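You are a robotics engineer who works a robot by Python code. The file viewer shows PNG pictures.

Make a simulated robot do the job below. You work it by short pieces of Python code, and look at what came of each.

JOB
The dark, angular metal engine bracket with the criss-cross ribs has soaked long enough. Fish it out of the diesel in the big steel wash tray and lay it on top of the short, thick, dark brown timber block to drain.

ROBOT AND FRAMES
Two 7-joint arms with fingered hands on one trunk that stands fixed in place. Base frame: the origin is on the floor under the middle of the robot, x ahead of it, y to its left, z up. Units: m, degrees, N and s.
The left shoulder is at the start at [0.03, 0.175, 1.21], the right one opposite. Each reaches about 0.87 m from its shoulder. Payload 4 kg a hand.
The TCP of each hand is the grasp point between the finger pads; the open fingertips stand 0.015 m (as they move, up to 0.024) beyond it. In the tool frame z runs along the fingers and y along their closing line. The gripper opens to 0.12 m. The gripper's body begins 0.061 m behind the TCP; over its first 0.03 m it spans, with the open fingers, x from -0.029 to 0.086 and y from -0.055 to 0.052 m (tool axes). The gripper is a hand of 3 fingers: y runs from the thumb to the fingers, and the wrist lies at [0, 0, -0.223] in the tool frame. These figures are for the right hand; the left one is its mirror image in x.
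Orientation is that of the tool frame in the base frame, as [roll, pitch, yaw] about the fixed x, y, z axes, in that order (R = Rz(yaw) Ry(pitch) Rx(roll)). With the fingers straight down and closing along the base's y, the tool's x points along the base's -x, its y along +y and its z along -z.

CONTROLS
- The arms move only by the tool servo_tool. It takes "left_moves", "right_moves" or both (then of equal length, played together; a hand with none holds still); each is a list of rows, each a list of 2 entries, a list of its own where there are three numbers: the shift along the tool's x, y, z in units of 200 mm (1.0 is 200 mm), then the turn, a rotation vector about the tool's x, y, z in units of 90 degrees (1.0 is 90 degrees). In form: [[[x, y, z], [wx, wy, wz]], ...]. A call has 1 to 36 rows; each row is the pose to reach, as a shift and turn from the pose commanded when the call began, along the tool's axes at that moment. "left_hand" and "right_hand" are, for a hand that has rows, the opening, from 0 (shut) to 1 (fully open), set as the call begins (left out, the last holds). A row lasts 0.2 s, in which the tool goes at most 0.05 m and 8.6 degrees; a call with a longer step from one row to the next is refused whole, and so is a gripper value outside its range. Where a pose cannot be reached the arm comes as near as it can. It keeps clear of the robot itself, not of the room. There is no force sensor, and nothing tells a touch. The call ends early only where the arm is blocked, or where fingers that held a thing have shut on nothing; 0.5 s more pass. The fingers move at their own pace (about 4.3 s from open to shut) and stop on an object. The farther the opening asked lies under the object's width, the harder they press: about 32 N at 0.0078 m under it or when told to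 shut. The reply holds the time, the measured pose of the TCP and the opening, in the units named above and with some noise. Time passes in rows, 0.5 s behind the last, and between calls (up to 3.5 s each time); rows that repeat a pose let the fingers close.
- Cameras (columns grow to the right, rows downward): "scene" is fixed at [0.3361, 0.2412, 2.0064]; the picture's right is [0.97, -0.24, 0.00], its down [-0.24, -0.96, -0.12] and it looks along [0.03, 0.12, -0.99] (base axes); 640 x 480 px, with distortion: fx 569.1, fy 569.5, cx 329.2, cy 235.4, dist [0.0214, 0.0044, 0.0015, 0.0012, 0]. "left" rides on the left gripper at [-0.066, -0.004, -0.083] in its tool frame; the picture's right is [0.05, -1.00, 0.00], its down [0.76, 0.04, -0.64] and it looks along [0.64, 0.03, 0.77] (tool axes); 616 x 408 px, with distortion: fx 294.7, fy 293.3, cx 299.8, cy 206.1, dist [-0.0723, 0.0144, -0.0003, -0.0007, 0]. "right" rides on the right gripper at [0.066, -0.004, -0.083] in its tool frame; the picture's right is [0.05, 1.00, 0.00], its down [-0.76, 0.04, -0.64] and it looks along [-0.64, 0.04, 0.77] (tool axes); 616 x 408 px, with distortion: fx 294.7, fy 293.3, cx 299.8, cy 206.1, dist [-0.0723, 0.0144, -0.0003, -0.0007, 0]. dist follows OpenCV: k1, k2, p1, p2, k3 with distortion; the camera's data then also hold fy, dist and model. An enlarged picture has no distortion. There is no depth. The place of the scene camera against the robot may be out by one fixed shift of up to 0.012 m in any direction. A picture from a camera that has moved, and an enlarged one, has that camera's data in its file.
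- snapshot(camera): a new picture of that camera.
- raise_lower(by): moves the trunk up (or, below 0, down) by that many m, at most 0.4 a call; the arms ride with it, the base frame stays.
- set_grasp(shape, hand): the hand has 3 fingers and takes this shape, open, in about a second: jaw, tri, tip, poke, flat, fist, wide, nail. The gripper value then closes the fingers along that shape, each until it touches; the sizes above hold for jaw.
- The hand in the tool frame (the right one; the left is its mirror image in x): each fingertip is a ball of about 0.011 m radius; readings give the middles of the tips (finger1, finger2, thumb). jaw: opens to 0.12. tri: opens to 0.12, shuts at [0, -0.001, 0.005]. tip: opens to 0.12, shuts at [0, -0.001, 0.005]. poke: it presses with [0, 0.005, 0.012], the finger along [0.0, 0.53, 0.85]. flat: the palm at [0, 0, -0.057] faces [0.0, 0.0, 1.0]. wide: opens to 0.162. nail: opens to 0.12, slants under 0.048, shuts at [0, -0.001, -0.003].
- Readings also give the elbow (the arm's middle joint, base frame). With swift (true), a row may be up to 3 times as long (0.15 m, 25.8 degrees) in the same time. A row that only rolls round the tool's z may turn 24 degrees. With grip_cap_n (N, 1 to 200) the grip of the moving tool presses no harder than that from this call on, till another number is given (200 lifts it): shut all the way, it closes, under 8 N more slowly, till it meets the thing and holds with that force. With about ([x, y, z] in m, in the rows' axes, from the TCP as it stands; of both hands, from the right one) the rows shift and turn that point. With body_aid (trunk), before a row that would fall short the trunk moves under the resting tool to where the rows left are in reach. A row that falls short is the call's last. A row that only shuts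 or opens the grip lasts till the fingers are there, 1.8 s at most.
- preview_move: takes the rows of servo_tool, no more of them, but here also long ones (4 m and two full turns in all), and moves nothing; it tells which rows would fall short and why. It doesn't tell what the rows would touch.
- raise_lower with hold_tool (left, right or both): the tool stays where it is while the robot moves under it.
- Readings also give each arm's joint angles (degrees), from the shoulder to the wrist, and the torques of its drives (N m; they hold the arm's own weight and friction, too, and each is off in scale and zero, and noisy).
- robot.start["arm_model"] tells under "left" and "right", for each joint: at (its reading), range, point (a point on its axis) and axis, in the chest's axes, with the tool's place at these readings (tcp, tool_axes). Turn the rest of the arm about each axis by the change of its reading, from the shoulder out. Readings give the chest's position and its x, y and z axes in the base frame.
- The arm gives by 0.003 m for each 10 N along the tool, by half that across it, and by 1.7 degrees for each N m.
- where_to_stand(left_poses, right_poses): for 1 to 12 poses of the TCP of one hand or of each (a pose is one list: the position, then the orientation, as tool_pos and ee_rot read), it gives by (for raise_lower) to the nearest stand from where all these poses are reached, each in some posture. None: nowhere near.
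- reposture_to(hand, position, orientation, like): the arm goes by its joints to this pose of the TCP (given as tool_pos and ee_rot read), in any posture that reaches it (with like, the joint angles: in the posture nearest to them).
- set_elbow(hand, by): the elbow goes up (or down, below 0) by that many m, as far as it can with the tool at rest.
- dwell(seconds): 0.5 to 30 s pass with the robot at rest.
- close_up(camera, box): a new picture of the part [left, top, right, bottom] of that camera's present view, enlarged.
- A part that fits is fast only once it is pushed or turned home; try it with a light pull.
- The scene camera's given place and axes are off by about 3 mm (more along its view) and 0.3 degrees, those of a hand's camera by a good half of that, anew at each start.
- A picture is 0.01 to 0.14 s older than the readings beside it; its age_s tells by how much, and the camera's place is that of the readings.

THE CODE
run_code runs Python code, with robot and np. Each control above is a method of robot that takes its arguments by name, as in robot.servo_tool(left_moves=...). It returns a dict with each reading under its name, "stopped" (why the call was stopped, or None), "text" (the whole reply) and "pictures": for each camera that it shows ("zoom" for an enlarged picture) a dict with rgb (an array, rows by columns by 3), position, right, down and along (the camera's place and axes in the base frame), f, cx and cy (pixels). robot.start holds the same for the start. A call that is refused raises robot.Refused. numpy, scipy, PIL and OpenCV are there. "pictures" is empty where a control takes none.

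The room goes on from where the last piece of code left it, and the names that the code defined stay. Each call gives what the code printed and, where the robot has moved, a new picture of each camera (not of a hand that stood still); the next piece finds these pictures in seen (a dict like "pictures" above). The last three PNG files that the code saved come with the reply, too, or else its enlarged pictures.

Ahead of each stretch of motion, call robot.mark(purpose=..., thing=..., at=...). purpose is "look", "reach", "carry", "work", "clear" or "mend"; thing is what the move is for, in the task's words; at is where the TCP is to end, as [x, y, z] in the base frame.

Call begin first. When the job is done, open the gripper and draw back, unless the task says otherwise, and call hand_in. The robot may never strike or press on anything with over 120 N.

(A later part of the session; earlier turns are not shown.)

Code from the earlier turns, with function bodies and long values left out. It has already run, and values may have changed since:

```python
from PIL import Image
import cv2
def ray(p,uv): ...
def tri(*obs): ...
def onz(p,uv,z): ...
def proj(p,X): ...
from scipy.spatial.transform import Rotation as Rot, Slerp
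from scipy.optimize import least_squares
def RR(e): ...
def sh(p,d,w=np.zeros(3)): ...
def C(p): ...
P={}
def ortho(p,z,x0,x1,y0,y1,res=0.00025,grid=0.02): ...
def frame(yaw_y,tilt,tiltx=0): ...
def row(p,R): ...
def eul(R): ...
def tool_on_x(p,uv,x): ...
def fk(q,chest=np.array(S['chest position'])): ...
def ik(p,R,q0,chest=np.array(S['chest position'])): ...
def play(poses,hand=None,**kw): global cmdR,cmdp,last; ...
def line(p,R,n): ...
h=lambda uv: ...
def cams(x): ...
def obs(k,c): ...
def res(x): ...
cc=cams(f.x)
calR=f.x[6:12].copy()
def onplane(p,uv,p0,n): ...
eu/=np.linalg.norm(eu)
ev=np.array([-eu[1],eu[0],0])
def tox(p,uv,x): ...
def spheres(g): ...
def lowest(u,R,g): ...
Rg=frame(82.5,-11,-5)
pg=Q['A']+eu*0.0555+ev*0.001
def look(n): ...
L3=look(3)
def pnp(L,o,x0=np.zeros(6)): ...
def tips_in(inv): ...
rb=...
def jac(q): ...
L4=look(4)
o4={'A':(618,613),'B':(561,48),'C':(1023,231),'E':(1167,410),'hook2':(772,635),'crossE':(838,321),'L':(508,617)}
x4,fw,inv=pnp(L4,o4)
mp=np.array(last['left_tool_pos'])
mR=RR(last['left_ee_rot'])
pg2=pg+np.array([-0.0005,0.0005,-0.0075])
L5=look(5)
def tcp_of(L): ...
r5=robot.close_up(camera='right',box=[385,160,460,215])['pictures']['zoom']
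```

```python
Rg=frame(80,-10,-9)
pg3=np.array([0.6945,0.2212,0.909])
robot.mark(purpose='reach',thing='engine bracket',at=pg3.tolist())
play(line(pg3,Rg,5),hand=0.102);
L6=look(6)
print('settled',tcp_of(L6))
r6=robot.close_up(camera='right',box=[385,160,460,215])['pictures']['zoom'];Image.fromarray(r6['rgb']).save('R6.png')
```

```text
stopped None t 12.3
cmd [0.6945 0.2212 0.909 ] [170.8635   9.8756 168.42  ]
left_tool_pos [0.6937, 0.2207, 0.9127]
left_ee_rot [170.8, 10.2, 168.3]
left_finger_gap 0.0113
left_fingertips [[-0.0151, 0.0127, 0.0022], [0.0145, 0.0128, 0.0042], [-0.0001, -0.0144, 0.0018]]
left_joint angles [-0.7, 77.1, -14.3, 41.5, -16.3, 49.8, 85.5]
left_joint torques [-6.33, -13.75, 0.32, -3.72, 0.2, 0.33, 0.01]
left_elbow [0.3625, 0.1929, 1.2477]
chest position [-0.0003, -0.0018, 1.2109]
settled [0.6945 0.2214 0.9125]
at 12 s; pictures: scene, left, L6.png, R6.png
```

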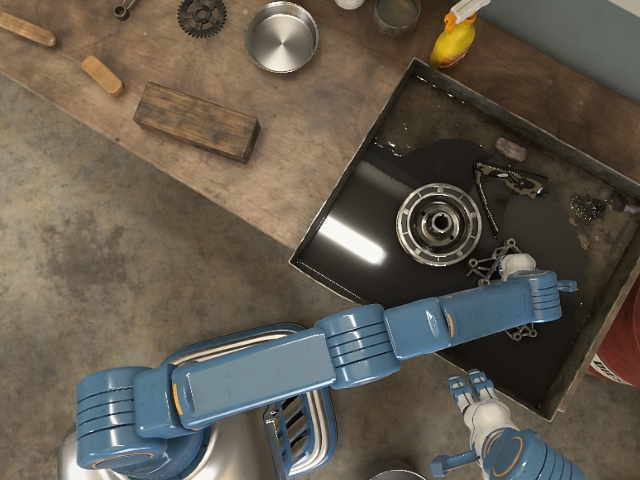

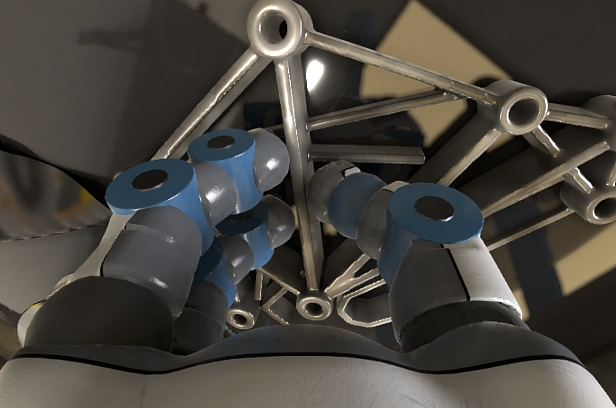

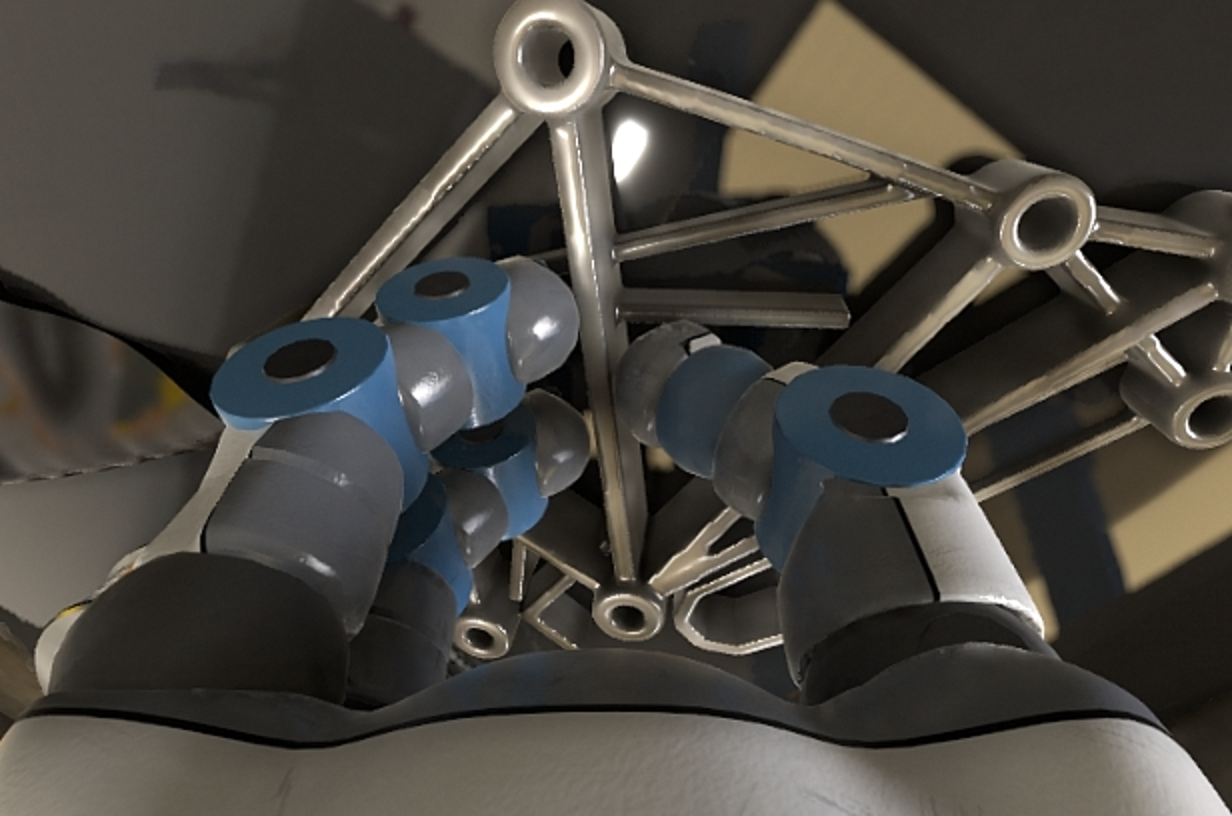

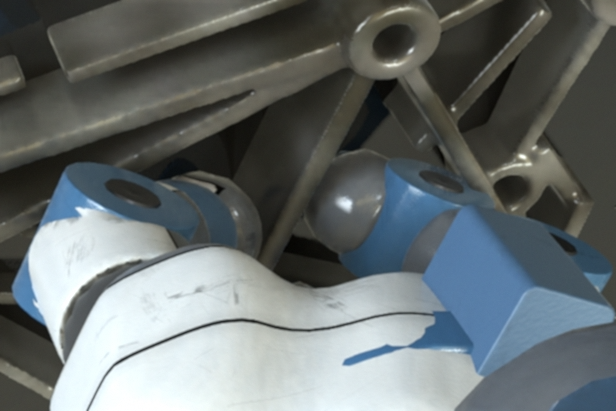

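```python
o6={'A':(627,616),'B':(547,56),'C':(1046,223),'E':(1210,414),'F':(481,639),'crossE':(850,321),'L':(511,617)}
x6,fw,inv=pnp(L6,o6);tips_in(inv)
mp=np.array(last['left_tool_pos']);mR=RR(last['left_ee_rot'])
ft=np.array(last['left_fingertips'])@mR.T+mp
print(proj(L6,ft)*2)
def clear(g):
  for f_ in('far','near','thumb'):
    out={}
    for k,(a,b,top) in rb.items():
        a=P[a];b=P[b];m=9
        for nm,c,r in spheres(g):
            if nm!=f_:continue
            w=inv(mp+mR@c);d=b[:2]-a[:2];t=np.clip((w[:2]-a[:2])@d/(d@d),0,1);dist=max(0,np.linalg.norm(w[:2]-a[:2]-t*d)-0.002)
            m=min(m,np.hypot(dist,max(0,w[2]-top))-r)
        out[k]=round(float(m)*1000,1)
    print(f_,out)
clear(0.008)
rc=sh(r6,calR[:3],calR[3:])
print('ball',tri((L6,h((545,440))),(rc,(357,200))),'A',tri((L6,h((627,616))),(rc,(393,42))),'B-ish cross')
```

```text
pose [-0.0019  0.0028 -0.0013] [ 0.7252 -0.7446 -0.3911] rms 2.093570295654057
u,v,depth mm
 [[ 71.9104  10.2425  -3.7626]
 [ 43.2302  13.4485   3.1177]
 [ 55.1531 -15.1138   2.2227]]
[[520.3875 324.7286]
 [540.91   444.6638]
 [679.7245 389.9766]]
far {'AG': 27.5, 'AC': 43.7, 'AD': 52.9, 'GB': 11.7, 'cr': 3.8, 'AB': -1.9}
near {'AG': 4.0, 'AC': 26.0, 'AD': 30.2, 'GB': 31.1, 'cr': 13.9, 'AB': 0.9}
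thumb {'AG': 38.3, 'AC': 4.7, 'AD': 13.1, 'GB': 41.8, 'cr': 1.4, 'AB': 2.7}
ball (array([0.6824, 0.237 , 0.9058]), [0.0005, 0.0005]) A (array([0.6402, 0.2266, 0.9149]), [0.0, 0.0]) B-ish cross
at 12 s; pictures: none, as the robot has not moved
```

```python
robot.mark(purpose='reach',thing='engine bracket',at=pg3.tolist())
play([(pg3-[0,0,0.001],Rg)]*2,hand=0.0,grip_cap_n=200);
L7=look(7)
print('settled',tcp_of(L7))
r7=robot.close_up(camera='right',box=[385,160,460,215])['pictures']['zoom'];Image.fromarray(r7['rgb']).save('R7.png')
```

```text
stopped None t 13.2
cmd [0.6945 0.2212 0.908 ] [170.8635   9.8756 168.42  ]
left_tool_pos [0.6953, 0.2219, 0.9115]
left_ee_rot [170.7, 10.2, 168.3]
left_finger_gap 0.0095
left_fingertips [[-0.0161, 0.0115, 0.0013], [0.0152, 0.0074, 0.0059], [0.0006, -0.0135, 0.0006]]
left_joint angles [-0.6, 77.3, -14.4, 41.3, -16.4, 49.7, 85.4]
left_joint torques [-7.32, -14.39, 0.66, -3.49, 0.27, 0.04, 0.02]
left_elbow [0.3608, 0.1928, 1.2445]
chest position [0.0007, -0.0003, 1.2105]
settled [0.6958 0.2214 0.911 ]
at 13 s; pictures: scene, L7.png, R7.png
```

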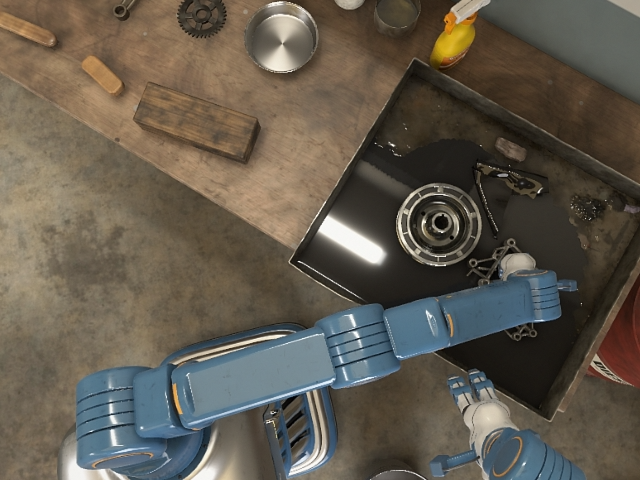

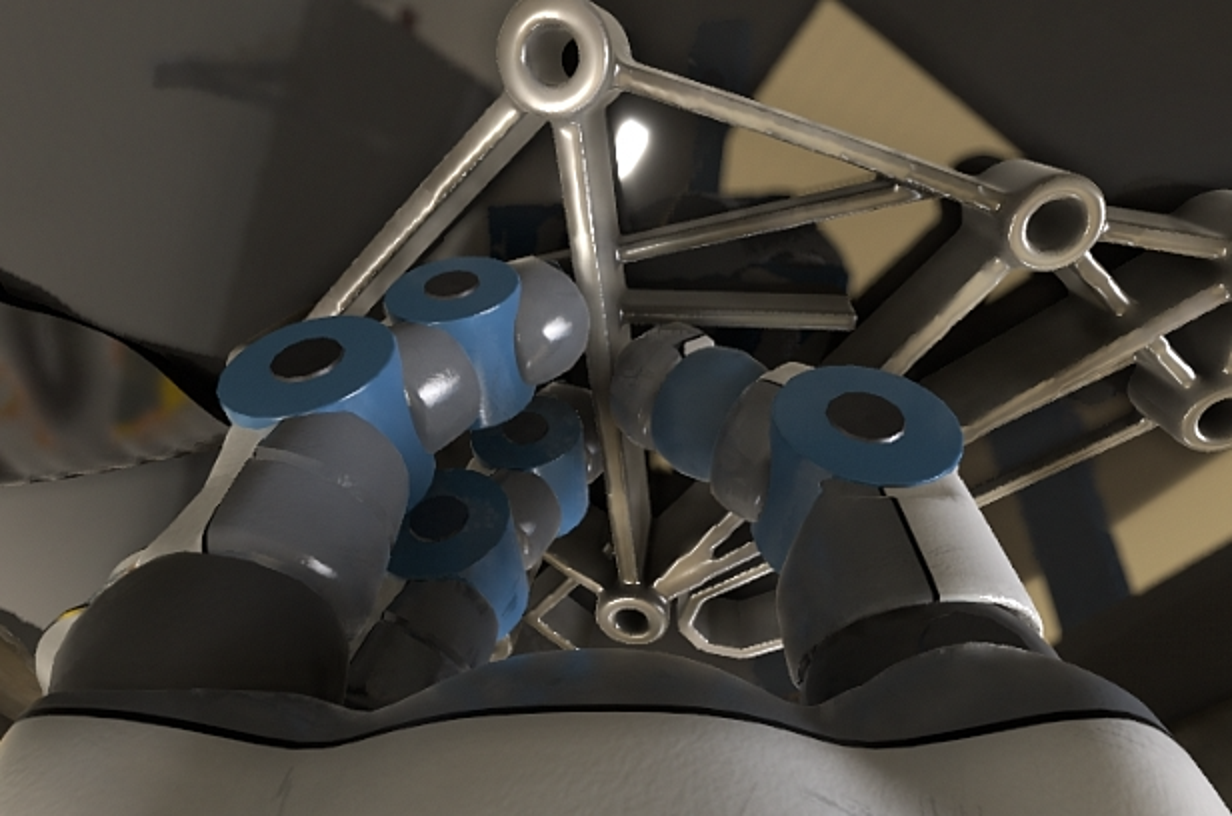

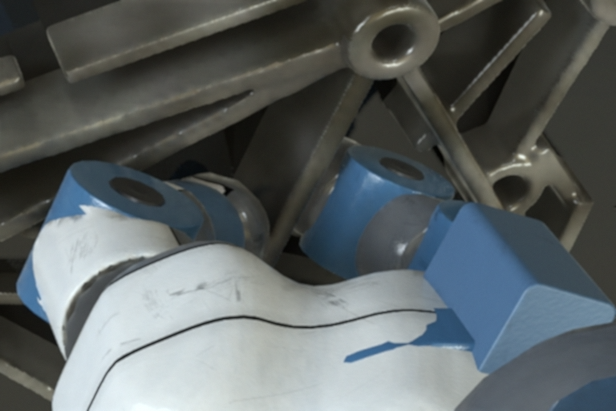

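```python
pl=np.array([0.6945,0.2212,0.938])
robot.mark(purpose='carry',thing='engine bracket',at=pl.tolist())
play(line(pl,Rg,8));
L8=look(8)
r8=robot.close_up(camera='right',box=[325,125,495,265])['pictures']['zoom'];Image.fromarray(r8['rgb']).resize((1232,822),Image.BICUBIC).save('R8.png')
```

```text
stopped stopped in row 8 (left hand): the held thing left the tool; the commanded pose is now the measured one t 15.4
cmd [0.6945 0.2212 0.938 ] [170.8635   9.8756 168.42  ]
left_tool_pos [0.6921, 0.2199, 0.9395]
left_ee_rot [170.7, 10.1, 168.3]
left_finger_gap 0.0002
left_fingertips [[-0.0166, 0.002, 0.0038], [0.0166, 0.0003, 0.0025], [0.0002, -0.0043, -0.0011]]
left_joint angles [-1.9, 73.8, -14.5, 43.7, -16.2, 51.2, 85.3]
left_joint torques [-6.95, -17.53, 0.31, -5.74, 0.11, -0.2, -0.03]
left_elbow [0.3591, 0.1928, 1.2662]
chest position [0.0008, -0.0004, 1.2106]
at 16 s; pictures: scene, left, L8.png, R8.png
```

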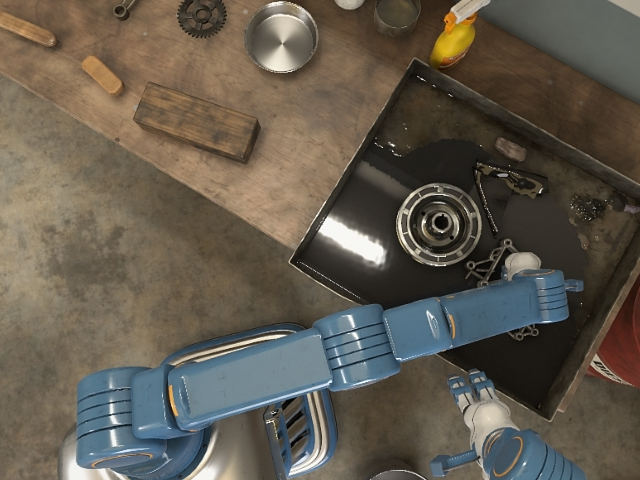

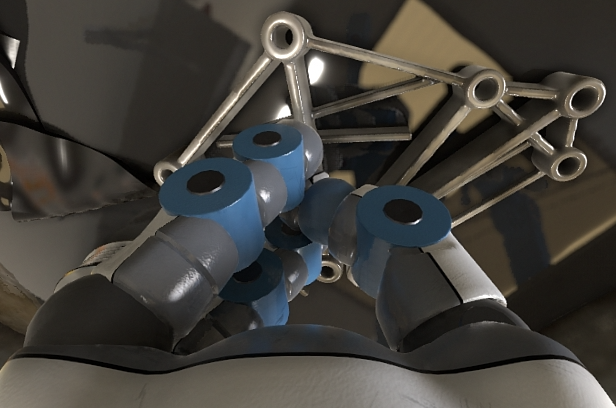

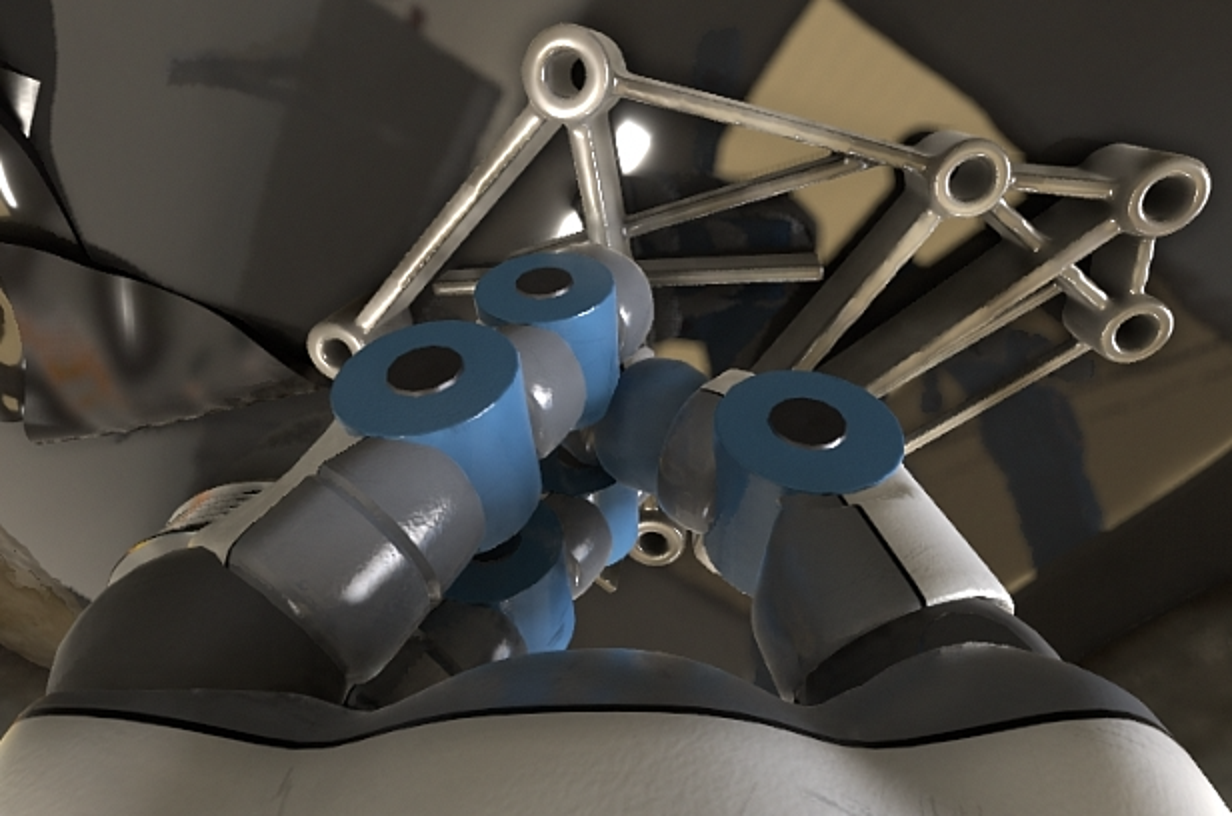

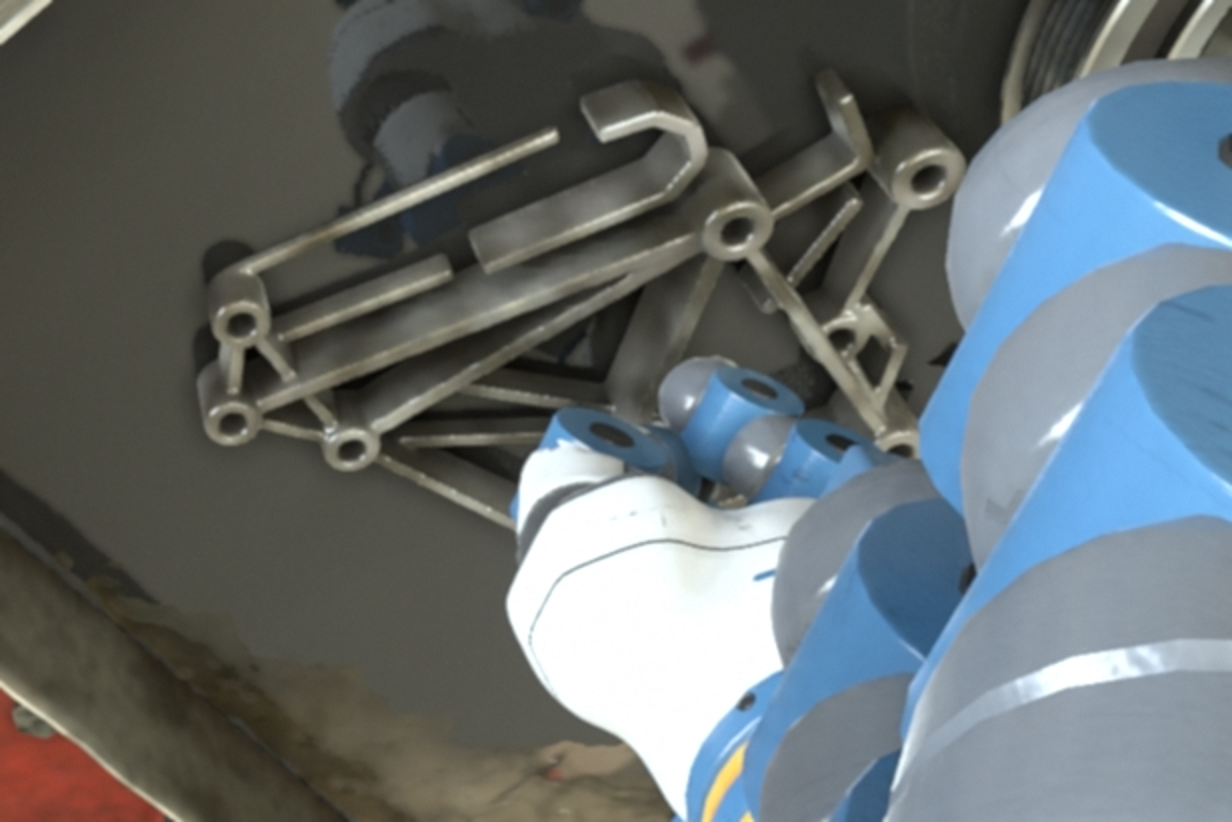

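```python
cmdp=np.array(last['left_tool_pos']);cmdR=RR(last['left_ee_rot'])
o8={'A':(657,541),'B':(566,72),'C':(973,180),'D':(1171,195),'E':(1139,331),'G':(337,353),'crossE':(823,274),'cross':(433,290)}
x8,fw,inv=pnp(L8,o8)
or8={'A':(738,231),'C':(352,448),'D':(233,423),'E':(242,324),'F':(928,178),'rod_end':(557,137),'hook_end':(488,270),'hook2':(603,136),'L':(869,163)}
def pnp2(views,x0=np.zeros(6)):
    c=np.array([0.68,0.2,0.91])
    def T(x,X): return (X-c)@Rot.from_rotvec(x[3:]).as_matrix().T+c+x[:3]
    def r(x):
        out=[]
        for L,o in views:
            for k,uv in o.items():
                a,d=ray(L,h(uv));out+=list(np.cross(d,T(x,P[k])-a)*1000)
        return np.array(out)
    f=least_squares(r,x0);print('pose',f.x[:3],np.degrees(f.x[3:]),'rms mm',np.sqrt(np.mean(f.fun**2)*3))
    Rm=Rot.from_rotvec(f.x[3:]).as_matrix()
    return f.x,(lambda X:T(f.x,X)),(lambda Y:(Y-c-f.x[:3])@Rm+c)
x8,fw,inv=pnp2([(L8,o8),(sh(r8,calR[:3],calR[3:]),or8)])
# outline near J and L in bracket coordinates from first hand view
for nm,uv,z in[('J end',(688,722),.906),('J1',(637,744),.906),('J2',(592,737),.906),('J3',(570,700),.906),('J4',(583,665),.906),('Lend',(463,768),.904),('Lcorner',(398,718),.904)]:
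    X=onz(cc[2],h(uv),z)-P['A'];print(nm,round(X@eu,4),round(X@ev,4))
def uvz(u,v,z): X=P['A']+eu*u+ev*v;X[2]=z;return X
im=ortho(cc[2],0.905,0.58,0.78,0.10,0.31)
for (u,v) in[(0.0335,-0.013),(0.042,-0.0155),(-0.0405,0.0135),(-0.036,-0.0165),(-0.048,0.015),(-0.052,-0.014)]:
    X=uvz(u,v,0.905);cv2.circle(im,(int((X[0]-0.58)/0.00025),int((0.31-X[1])/0.00025)),44,(255,0,0),1)
Image.fromarray(im).save('o2.png')
```

```text
pose [-0.0027  0.0008 -0.0031] [ 0.0904 -0.8579  3.3077] rms 0.73306303646708
pose [-0.0017  0.0014 -0.0009] [-0.557   1.8218  3.5085] rms mm 0.9588090155739418
J end -0.0187 -0.0366
J1 -0.0239 -0.0247
J2 -0.0216 -0.0141
J3 -0.0119 -0.0093
J4 -0.0033 -0.0125
Lend -0.0296 0.0171
Lcorner -0.0157 0.0315
at 16 s; pictures: o2.png
```

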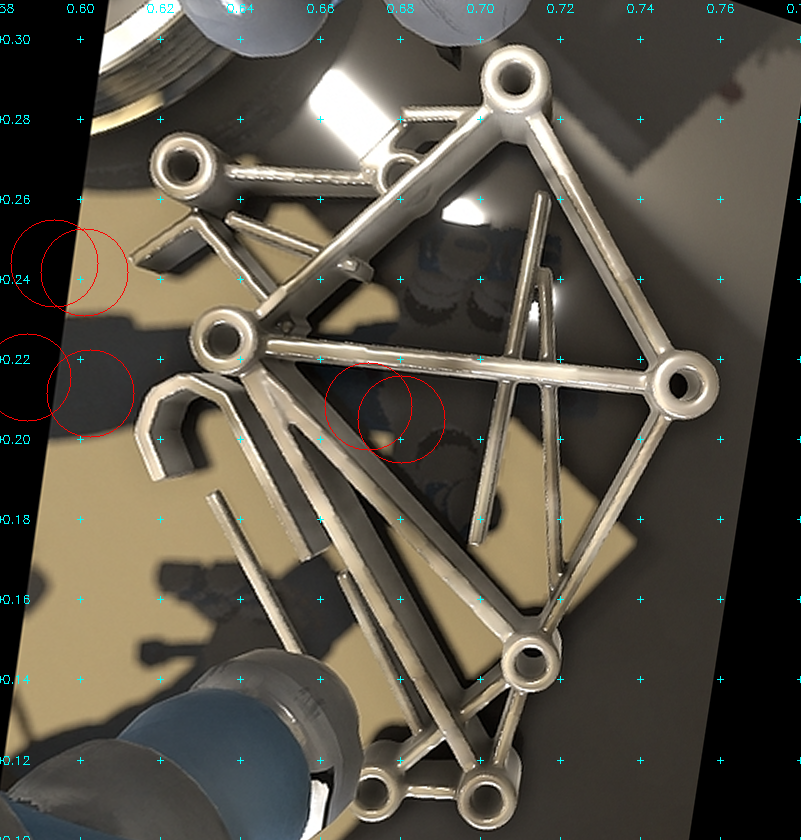

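```python
x8,fw,inv=pnp(L8,o8)
th=fw(uvz(0.044,-0.0165,0.9));fm=fw(uvz(-0.041,-0.0265,0.9));d=fm-th;yaw=np.degrees(np.arctan2(d[1],d[0]))%360;print(th,fm,yaw,np.linalg.norm(d))
pc=(th+fm)/2
def path(way,ns):
    global cmdp,cmdR
    sp,sR=cmdp,cmdR;out=[]
    for (p,R),n in zip(way,ns):
        out+=line(p,R,n);cmdp,cmdR=np.array(p),R
    cmdp,cmdR=sp,sR;return out
for yw in(yaw,yaw+4):
  for ty in(0,):
    R=frame(yw,ty)
    way=[([pc[0],pc[1],0.95],R),([pc[0],pc[1],0.903],R),([pc[0],pc[1],1.03],R),([0.5,0.48,1.03],frame(yw+22,ty)),([0.14,0.63,1.02],frame(yw+46,ty)),([0.14,0.63,0.955],frame(yw+46,ty))]
    print(yw,ty,robot.preview_move(left_moves=[row(*a) for a in path(way,[14,3,3,5,5,2])])['text'])
    q=np.array(last['left_joint angles'])
    for w,n in zip(way,[14,3,3,5,5,2]):
        q,e=ik(np.array(w[0]),w[1],q);print(q.round(1),round(e,2),fk(q)[2][3])
```

```text
pose [-0.0027  0.0008 -0.0031] [ 0.0904 -0.8579  3.3077] rms 0.73306303646708
[0.6795 0.2049 0.8969] [0.5942 0.1982 0.8957] 184.46488790490875 0.08558621384311849
184.46488790490875 0 every row is in reach
left fingertips at the last pose, as now bent (base frame): [[0.126, 0.64, 0.951], [0.157, 0.62, 0.954], [0.143, 0.633, 0.956]]
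[-12.6  73.7 -41.8  51.4  22.6  61.5 172. ] 0.01 [0.3548 0.1534 1.29  ]
[-10.1  78.8 -40.9  48.7  23.6  58.5 172. ] 0.0 [0.3612 0.1554 1.258 ]
[-16.3  67.4 -45.4  51.2  22.7  69.2 172. ] 0.0 [0.3419 0.1506 1.3304]
[  2.8  50.5 -51.9  71.6  25.1  59.9 158.5] 0.0 [0.2997 0.2808 1.3786]
[ 32.5  29.4 -57.9  99.5  30.9  46.5 130. ] 0.0 [0.1661 0.3864 1.4314]
[ 39.9  36.4 -50.4  99.5  38.2  40.1 124.7] 0.0 [0.1781 0.4125 1.3942]
188.46488790490875 0 every row is in reach
left fingertips at the last pose, as now bent (base frame): [[0.125, 0.639, 0.951], [0.158, 0.621, 0.954], [0.143, 0.633, 0.956]]
[-15.2  76.4 -50.5  51.4  32.4  63.3 172. ] 0.01 [0.355  0.1384 1.2833]
[-12.7  81.3 -49.8  48.7  33.9  60.4 172. ] 0.0 [0.3609 0.141  1.2515]
[-19.   70.4 -55.   51.2  32.5  71.2 172. ] 0.0 [0.3431 0.1349 1.3228]
[ -0.6  54.6 -61.2  71.6  34.6  62.5 157.2] 0.0 [0.3122 0.263  1.368 ]
[ 27.8  34.1 -66.7  99.5  39.5  49.8 127.8] 0.0 [0.1905 0.3814 1.4196]
[ 35.2  40.5 -58.8  99.5  46.8  43.8 122.7] 0.0 [0.2009 0.4062 1.3822]
at 16 s; pictures: scene
```

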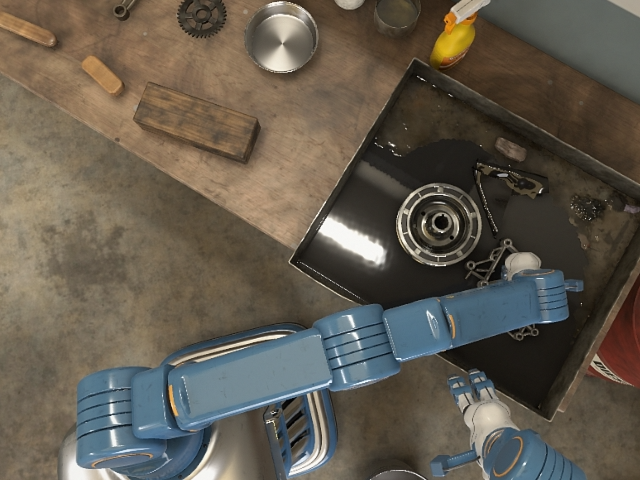

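```python
def trap(n,a=3):
    v=np.minimum(1,np.minimum(np.arange(1,n+1),np.arange(n,0,-1))/(a+0.5));return np.cumsum(v)/v.sum()
Rg=frame(184.5,0);pre=np.array([pc[0],pc[1],0.952])
n=17;sl=Slerp([0,1],Rot.from_matrix([cmdR,Rg]));ps=[]
for i,u in enumerate(np.minimum(trap(n),1)):
    p=cmdp+(pre-cmdp)*u;p[2]+=0.02*np.sin(np.pi*((i+1)/n)**0.7);ps.append((p,sl(u).as_matrix()))
rm=[[[0,-0.10*u/0.2,0],[0,0,0]] for u in list(trap(9))+[1]*(n-9)]
print(robot.preview_move(left_moves=[row(*a) for a in ps],right_moves=rm)['text'])
robot.mark(purpose='mend',thing='engine bracket',at=pre.tolist())
play(ps,hand=0.55,right_moves=rm);print(last['right_tool_pos'])
L9=look(9)
r9=robot.close_up(camera='right',box=[370,115,540,255])['pictures']['zoom'];Image.fromarray(r9['rgb']).resize((1232,822),Image.BICUBIC).save('R9.png')
```

```text
every row is in reach
left fingertips at the last pose, as now bent (base frame): [[0.635, 0.22, 0.947], [0.642, 0.183, 0.95], [0.641, 0.202, 0.952]]
right fingertips at the last pose, as now bent (base frame): [[0.488, 0.004, 1.171], [0.518, 0.004, 1.171], [0.503, -0.138, 1.173]]
stopped None t 19.8
cmd [0.6369 0.2016 0.952 ] [180.    0.  -85.5]
left_tool_pos [0.6378, 0.2013, 0.9517]
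left_ee_rot [179.7, -0.1, -85.2]
left_finger_gap 0.0658
left_fingertips [[-0.0153, 0.0435, 0.0052], [0.0152, 0.0426, 0.0049], [0.0002, -0.0453, 0.004]]
left_joint angles [-12.1, 73.8, -41.4, 50.1, 22.0, 62.6, 172.7]
left_joint torques [-7.12, -17.34, -1.81, -5.26, 0.08, -0.05, 0.05]
left_elbow [0.3546, 0.1546, 1.288]
chest position [0.0008, -0.0004, 1.2105]
[0.5039, -0.0661, 1.1757]
at 20 s; pictures: scene, right, left, L9.png, R9.png
```

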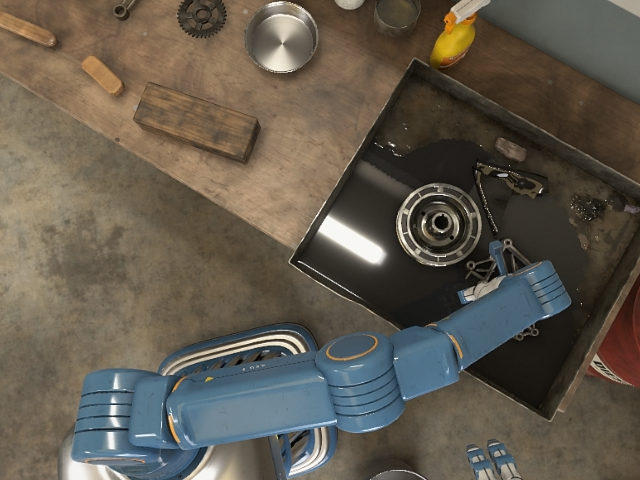

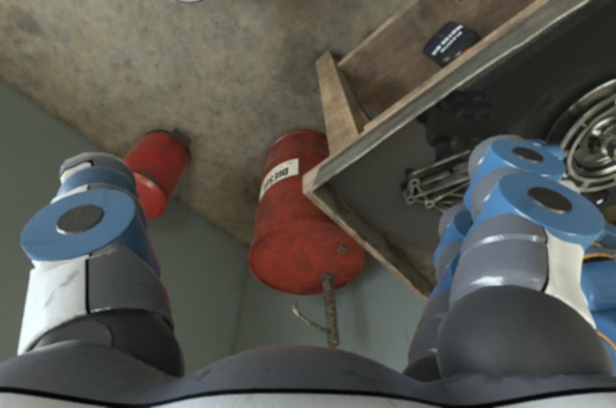

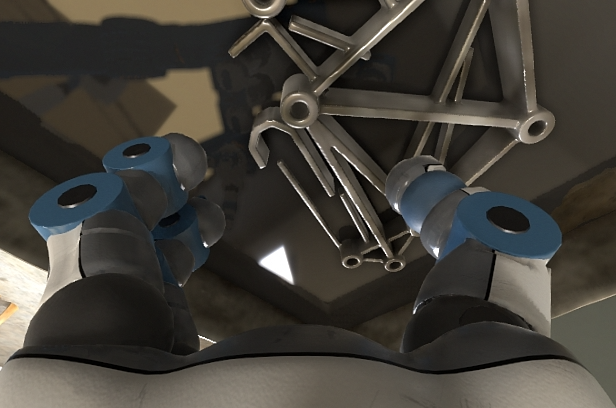

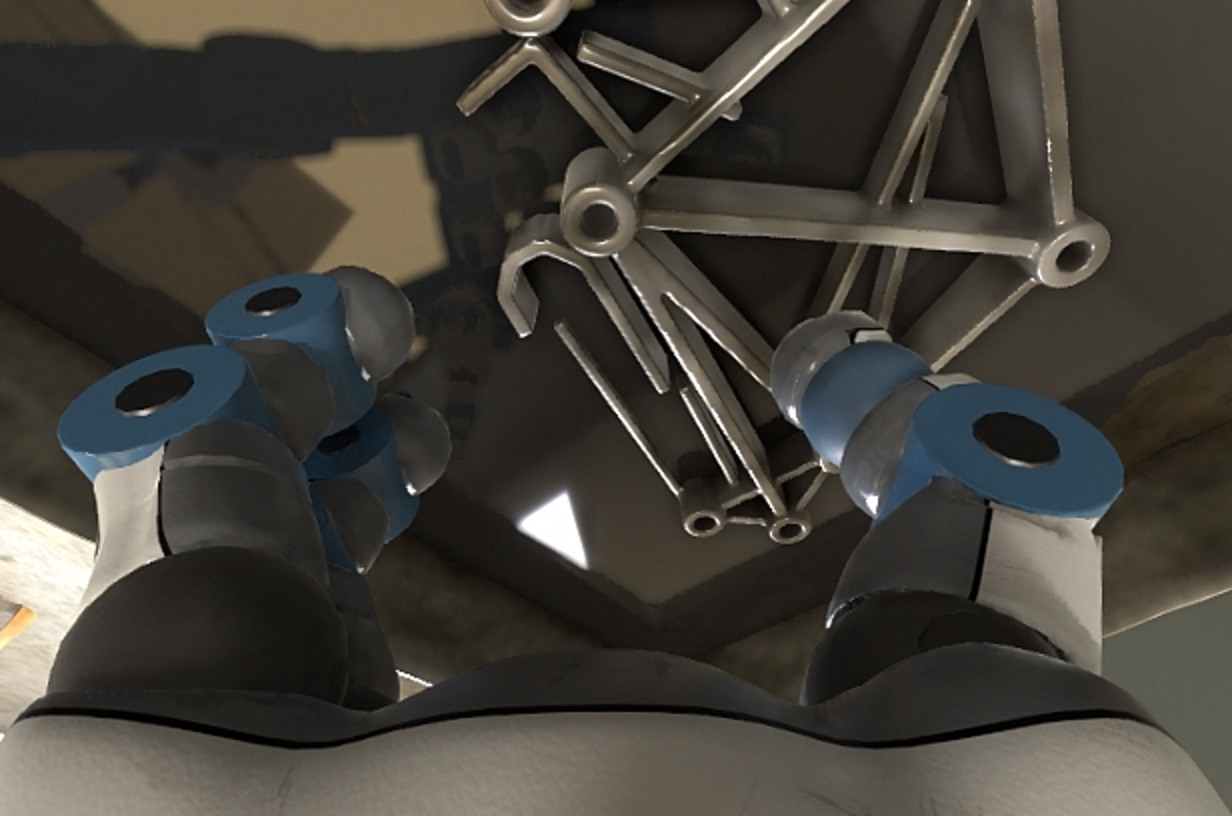

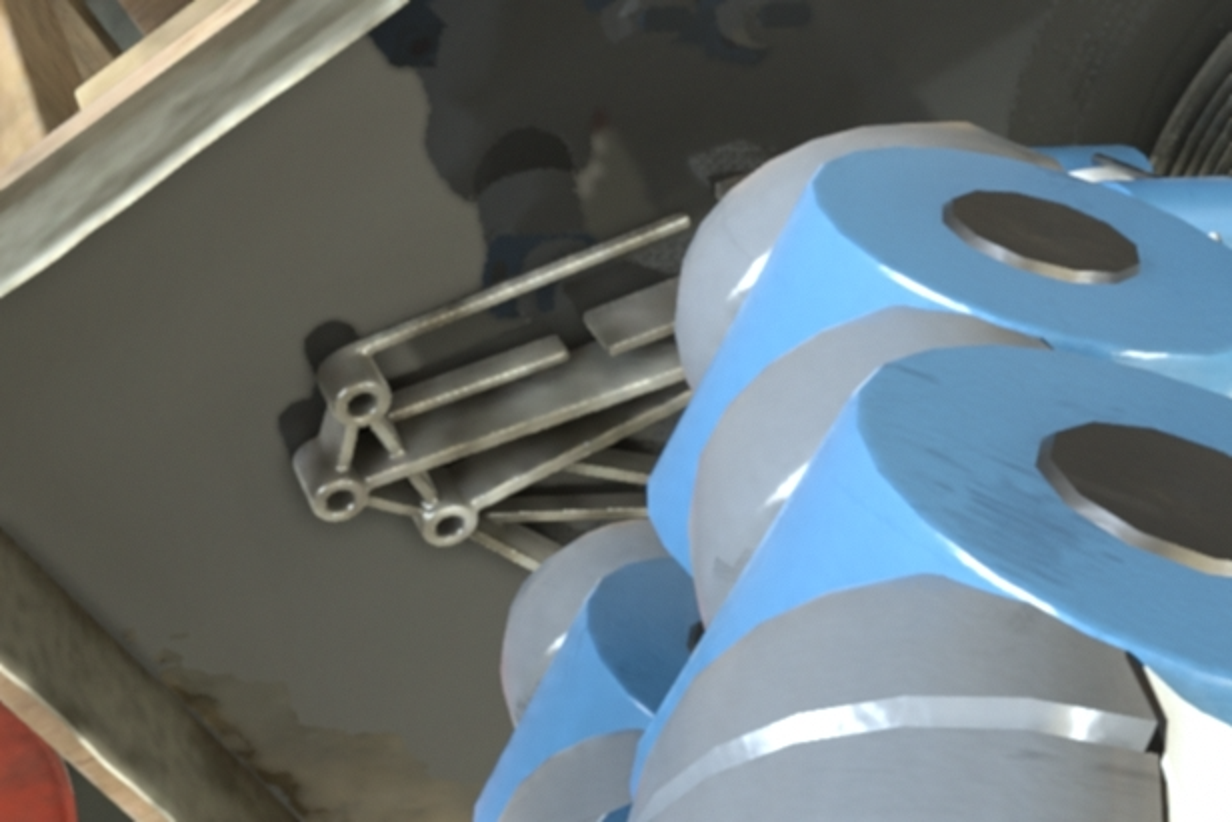

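```python
o9={'A':(598,221),'B':(1072,259),'D':(790,529),'E':(703,524),'hook2':(524,336),'hook_end':(664,391),'rod_end':(558,324),'L':(531,50),'rod2':(682,388)}
x9,fw,inv=pnp(L9,o9);tips_in(inv)
x9b,fw,inv=pnp2([(L8,o8),(L9,o9)]);tips_in(inv)
for k in 'ABDE':print(k,tri((L8,h(o8[k])),(L9,h(o9[k]))),fw(P[k]))
n_=fw(P['A']+ev)-fw(P['A'])
for uv in[(680,224),(850,236),(1000,250)]:print('top',onplane(L9,h(uv),fw(P['A']),n_))
for uv in[(680,176),(850,192),(980,204)]:print('liq',onplane(L9,h(uv),fw(P['A']+0.002*ev),n_))
print(fw(uvz(0.044,-0.0165,0.9)),fw(uvz(-0.043,-0.026,0.9)))
```

```text
pose [-0.0021 -0.0023 -0.003 ] [ 0.0359 -0.2979  3.3343] rms 0.6737473668782071
u,v,depth mm
 [[-42.9655  -8.7223 -38.1672]
 [-38.3424 -38.8827 -38.5214]
 [ 47.0706 -13.254  -38.4706]]
pose [-0.0021 -0.0003 -0.0013] [0.6164 0.5783 3.3404] rms mm 1.1873611283715322
u,v,depth mm
 [[-43.4342 -10.2923 -35.0011]
 [-38.8218 -40.4483 -35.7025]
 [ 46.5849 -14.8213 -36.7809]]
A (array([0.637 , 0.2212, 0.9132]), [0.0008, 0.0008]) [0.6366 0.2218 0.9143]
B (array([0.7461, 0.2172, 0.9123]), [0.0011, 0.0011]) [0.7477 0.2176 0.9104]
D (array([0.7049, 0.1139, 0.9074]), [0.0008, 0.0008]) [0.7052 0.1125 0.9061]
E (array([0.6759, 0.1121, 0.9038]), [0.0012, 0.0012]) [0.6761 0.1109 0.9027]
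top [0.6536 0.2212 0.915 ]
top [0.6907 0.2198 0.9141]
top [0.7255 0.2184 0.9142]
liq [0.6559 0.2233 0.8906]
liq [0.6977 0.2217 0.8916]
liq [0.7321 0.2204 0.8909]
[0.6798 0.2038 0.8987] [0.5925 0.1977 0.8995]
at 20 s; pictures: none, as the robot has not moved
```

```python
pg=np.array([0.635,0.1995,0.903])
robot.mark(purpose='reach',thing='engine bracket',at=pg.tolist())
play(line(pg,Rg,8));
L10=look(10);print(tcp_of(L10))
```

```text
stopped None t 21.7
cmd [0.635  0.1995 0.903 ] [180.    0.  -85.5]
left_tool_pos [0.6378, 0.2003, 0.9063]
left_ee_rot [-179.7, 0.0, -85.2]
left_finger_gap 0.0659
left_fingertips [[-0.0153, 0.0435, 0.0052], [0.0152, 0.0426, 0.0049], [0.0, -0.0449, 0.0032]]
left_joint angles [-10.2, 78.3, -40.3, 48.9, 22.8, 58.4, 172.8]
left_joint torques [-6.58, -14.55, -1.44, -3.39, 0.36, 0.19, -0.09]
left_elbow [0.3585, 0.1519, 1.2601]
chest position [-0.0009, -0.0003, 1.209]
[0.6374 0.2006 0.9056]
at 22 s; pictures: scene, left, L10.png
```

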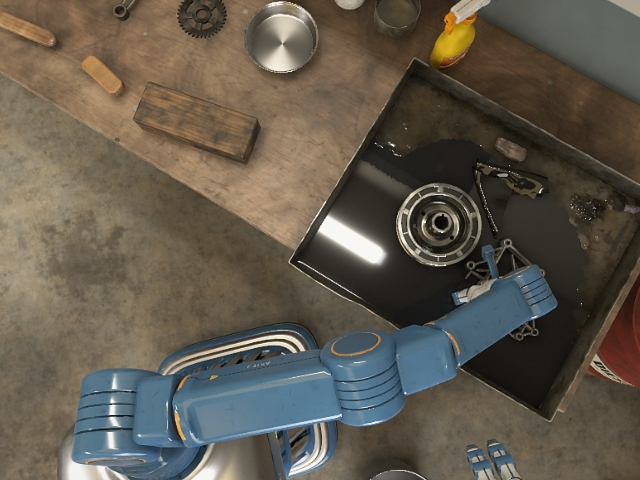

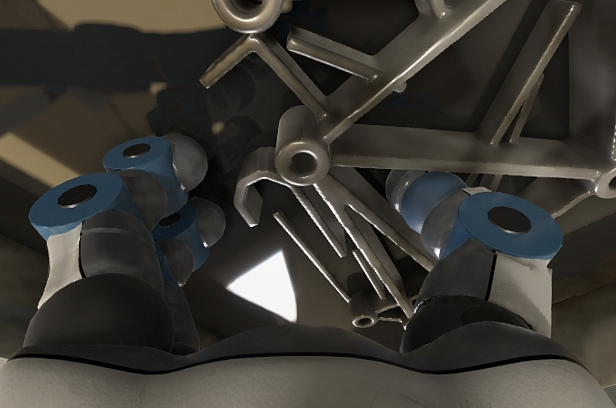

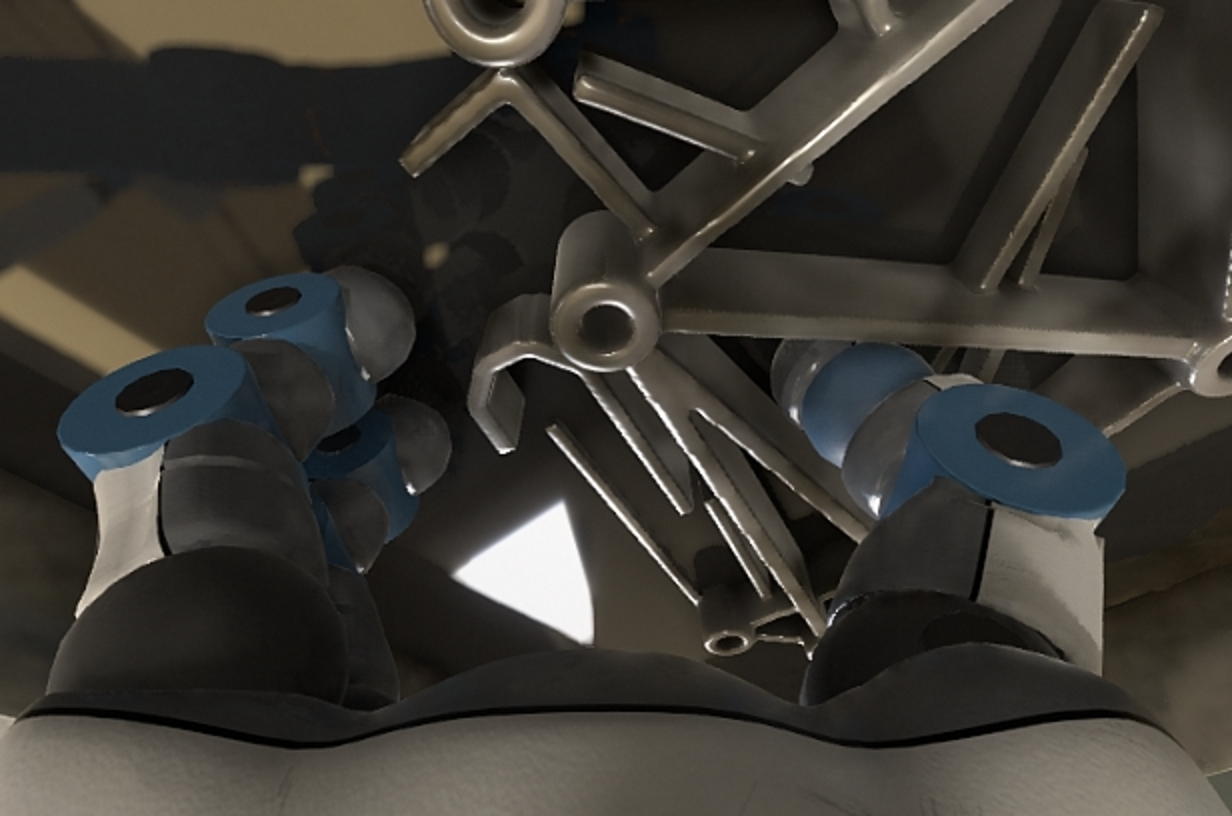

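```python
o10={'A':(606,326),'E':(729,644),'hook2':(507,452),'hook_end':(685,513),'rod_end':(550,428),'L':(505,88),'rod2':(709,502),'cross':(1153,10)}
x10,fw,inv=pnp(L10,o10);tips_in(inv)
print(jac(np.array(last['left_joint angles'])))
```

```text
pose [-0.0009 -0.0017 -0.0016] [ 0.0203 -0.2669  3.6545] rms 0.6864748476939513
u,v,depth mm
 [[-44.1868  -9.8995   9.1086]
 [-39.7357 -40.0863   8.8046]
 [ 45.3932 -14.7844   7.0567]]
[[-0.1273  0.5704 -0.2082 -0.0003  0.3429  0.9394]
 [-0.2727 -0.151  -0.5571  0.1772  0.9245 -0.3374]
 [-0.0222 -0.4448 -0.0803 -0.9637  0.0933 -0.2502]
 [-0.3492  0.0934 -0.2612  0.0059  0.9441  0.3297]
 [ 0.0394 -0.1855  0.0002 -0.8347 -0.1769  0.5215]
 [-0.2177 -0.0463 -0.0006 -0.208   0.9781 -0.0011]
 [-0.0001 -0.     -0.     -0.0031  0.0004  1.    ]]
at 22 s; pictures: none, as the robot has not moved
```

```python
Rg2=frame(184.5,0,3);print(Rg2[2,1])
tl=np.array([0,-0.045,0.004]);pg2=pg+Rg@tl-Rg2@tl+np.array([0.0005,0,0])
print(pg2,robot.preview_move(left_moves=[row(pg2,Rg2),row(pg2+[0,0,0.11],Rg2)])['text'])
robot.mark(purpose='reach',thing='engine bracket',at=pg2.tolist())
play(line(pg2,Rg2,2)+[(pg2,Rg2)],hand=0.0);
L11=look(11);print(tcp_of(L11))
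```

```text
-0.052335956242943835
[0.6354 0.1995 0.9006] every row is in reach
left fingertips at the last pose, as now bent (base frame): [[0.592, 0.212, 1.003], [0.595, 0.182, 1.003], [0.682, 0.204, 1.009]]
stopped None t 22.7
cmd [0.6354 0.1995 0.9006] [-177.     0.   -85.5]
left_tool_pos [0.6374, 0.201, 0.9033]
left_ee_rot [-176.5, 0.2, -85.5]
left_finger_gap 0.0506
left_fingertips [[-0.0153, 0.0324, 0.0053], [0.0152, 0.0328, 0.0047], [-0.0011, -0.0398, 0.0026]]
left_joint angles [-11.9, 76.2, -40.0, 55.3, 23.3, 51.5, 171.1]
left_joint torques [-6.09, -14.08, -1.41, -3.23, 0.13, 0.15, -0.05]
left_elbow [0.3584, 0.1493, 1.2754]
chest position [-0.0006, -0.0002, 1.209]
[0.6376 0.2001 0.9035]
at 23 s; pictures: scene, left, L11.png
```

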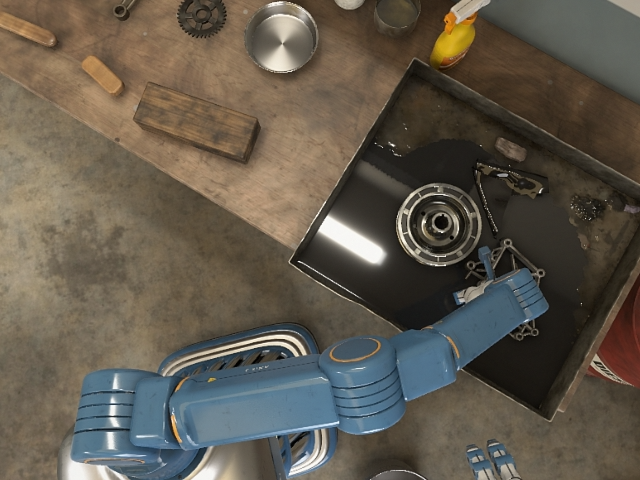

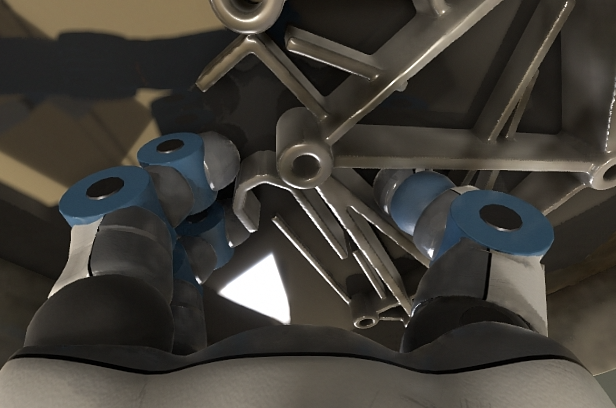

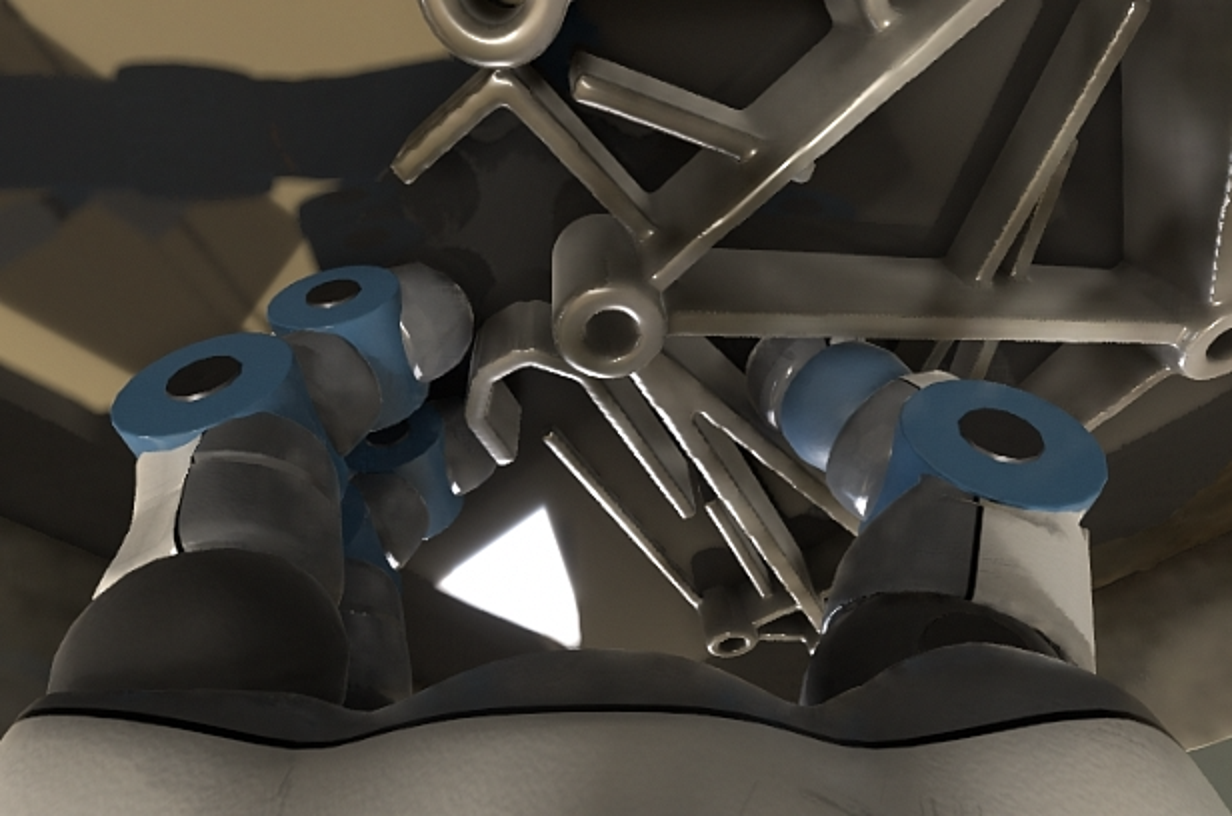

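```python
pl=pg2+np.array([0,0,0.026])
robot.mark(purpose='carry',thing='engine bracket',at=pl.tolist())
play([(pg2,Rg2)]*2+line(pl,Rg2,7));
L12=look(12);print(tcp_of(L12))
r12=robot.close_up(camera='right',box=[370,115,540,255])['pictures']['zoom'];Image.fromarray(r12['rgb']).save('R12.png')
```

```text
stopped None t 25.1
cmd [0.6354 0.1995 0.9266] [-177.     0.   -85.5]
left_tool_pos [0.6363, 0.2004, 0.926]
left_ee_rot [-176.9, 0.2, -85.5]
left_finger_gap 0.015
left_fingertips [[-0.015, 0.0032, -0.0028], [0.0162, 0.002, -0.0029], [0.0, -0.0101, -0.0049]]
left_joint angles [-13.1, 73.8, -40.6, 56.2, 22.8, 53.8, 171.2]
left_joint torques [-6.62, -16.17, -1.96, -5.18, 0.1, -0.09, 0.04]
left_elbow [0.3562, 0.1489, 1.2908]
chest position [-0.0, 0.0008, 1.2101]
[0.637  0.2    0.9277]
at 26 s; pictures: scene, left, L12.png, R12.png
```

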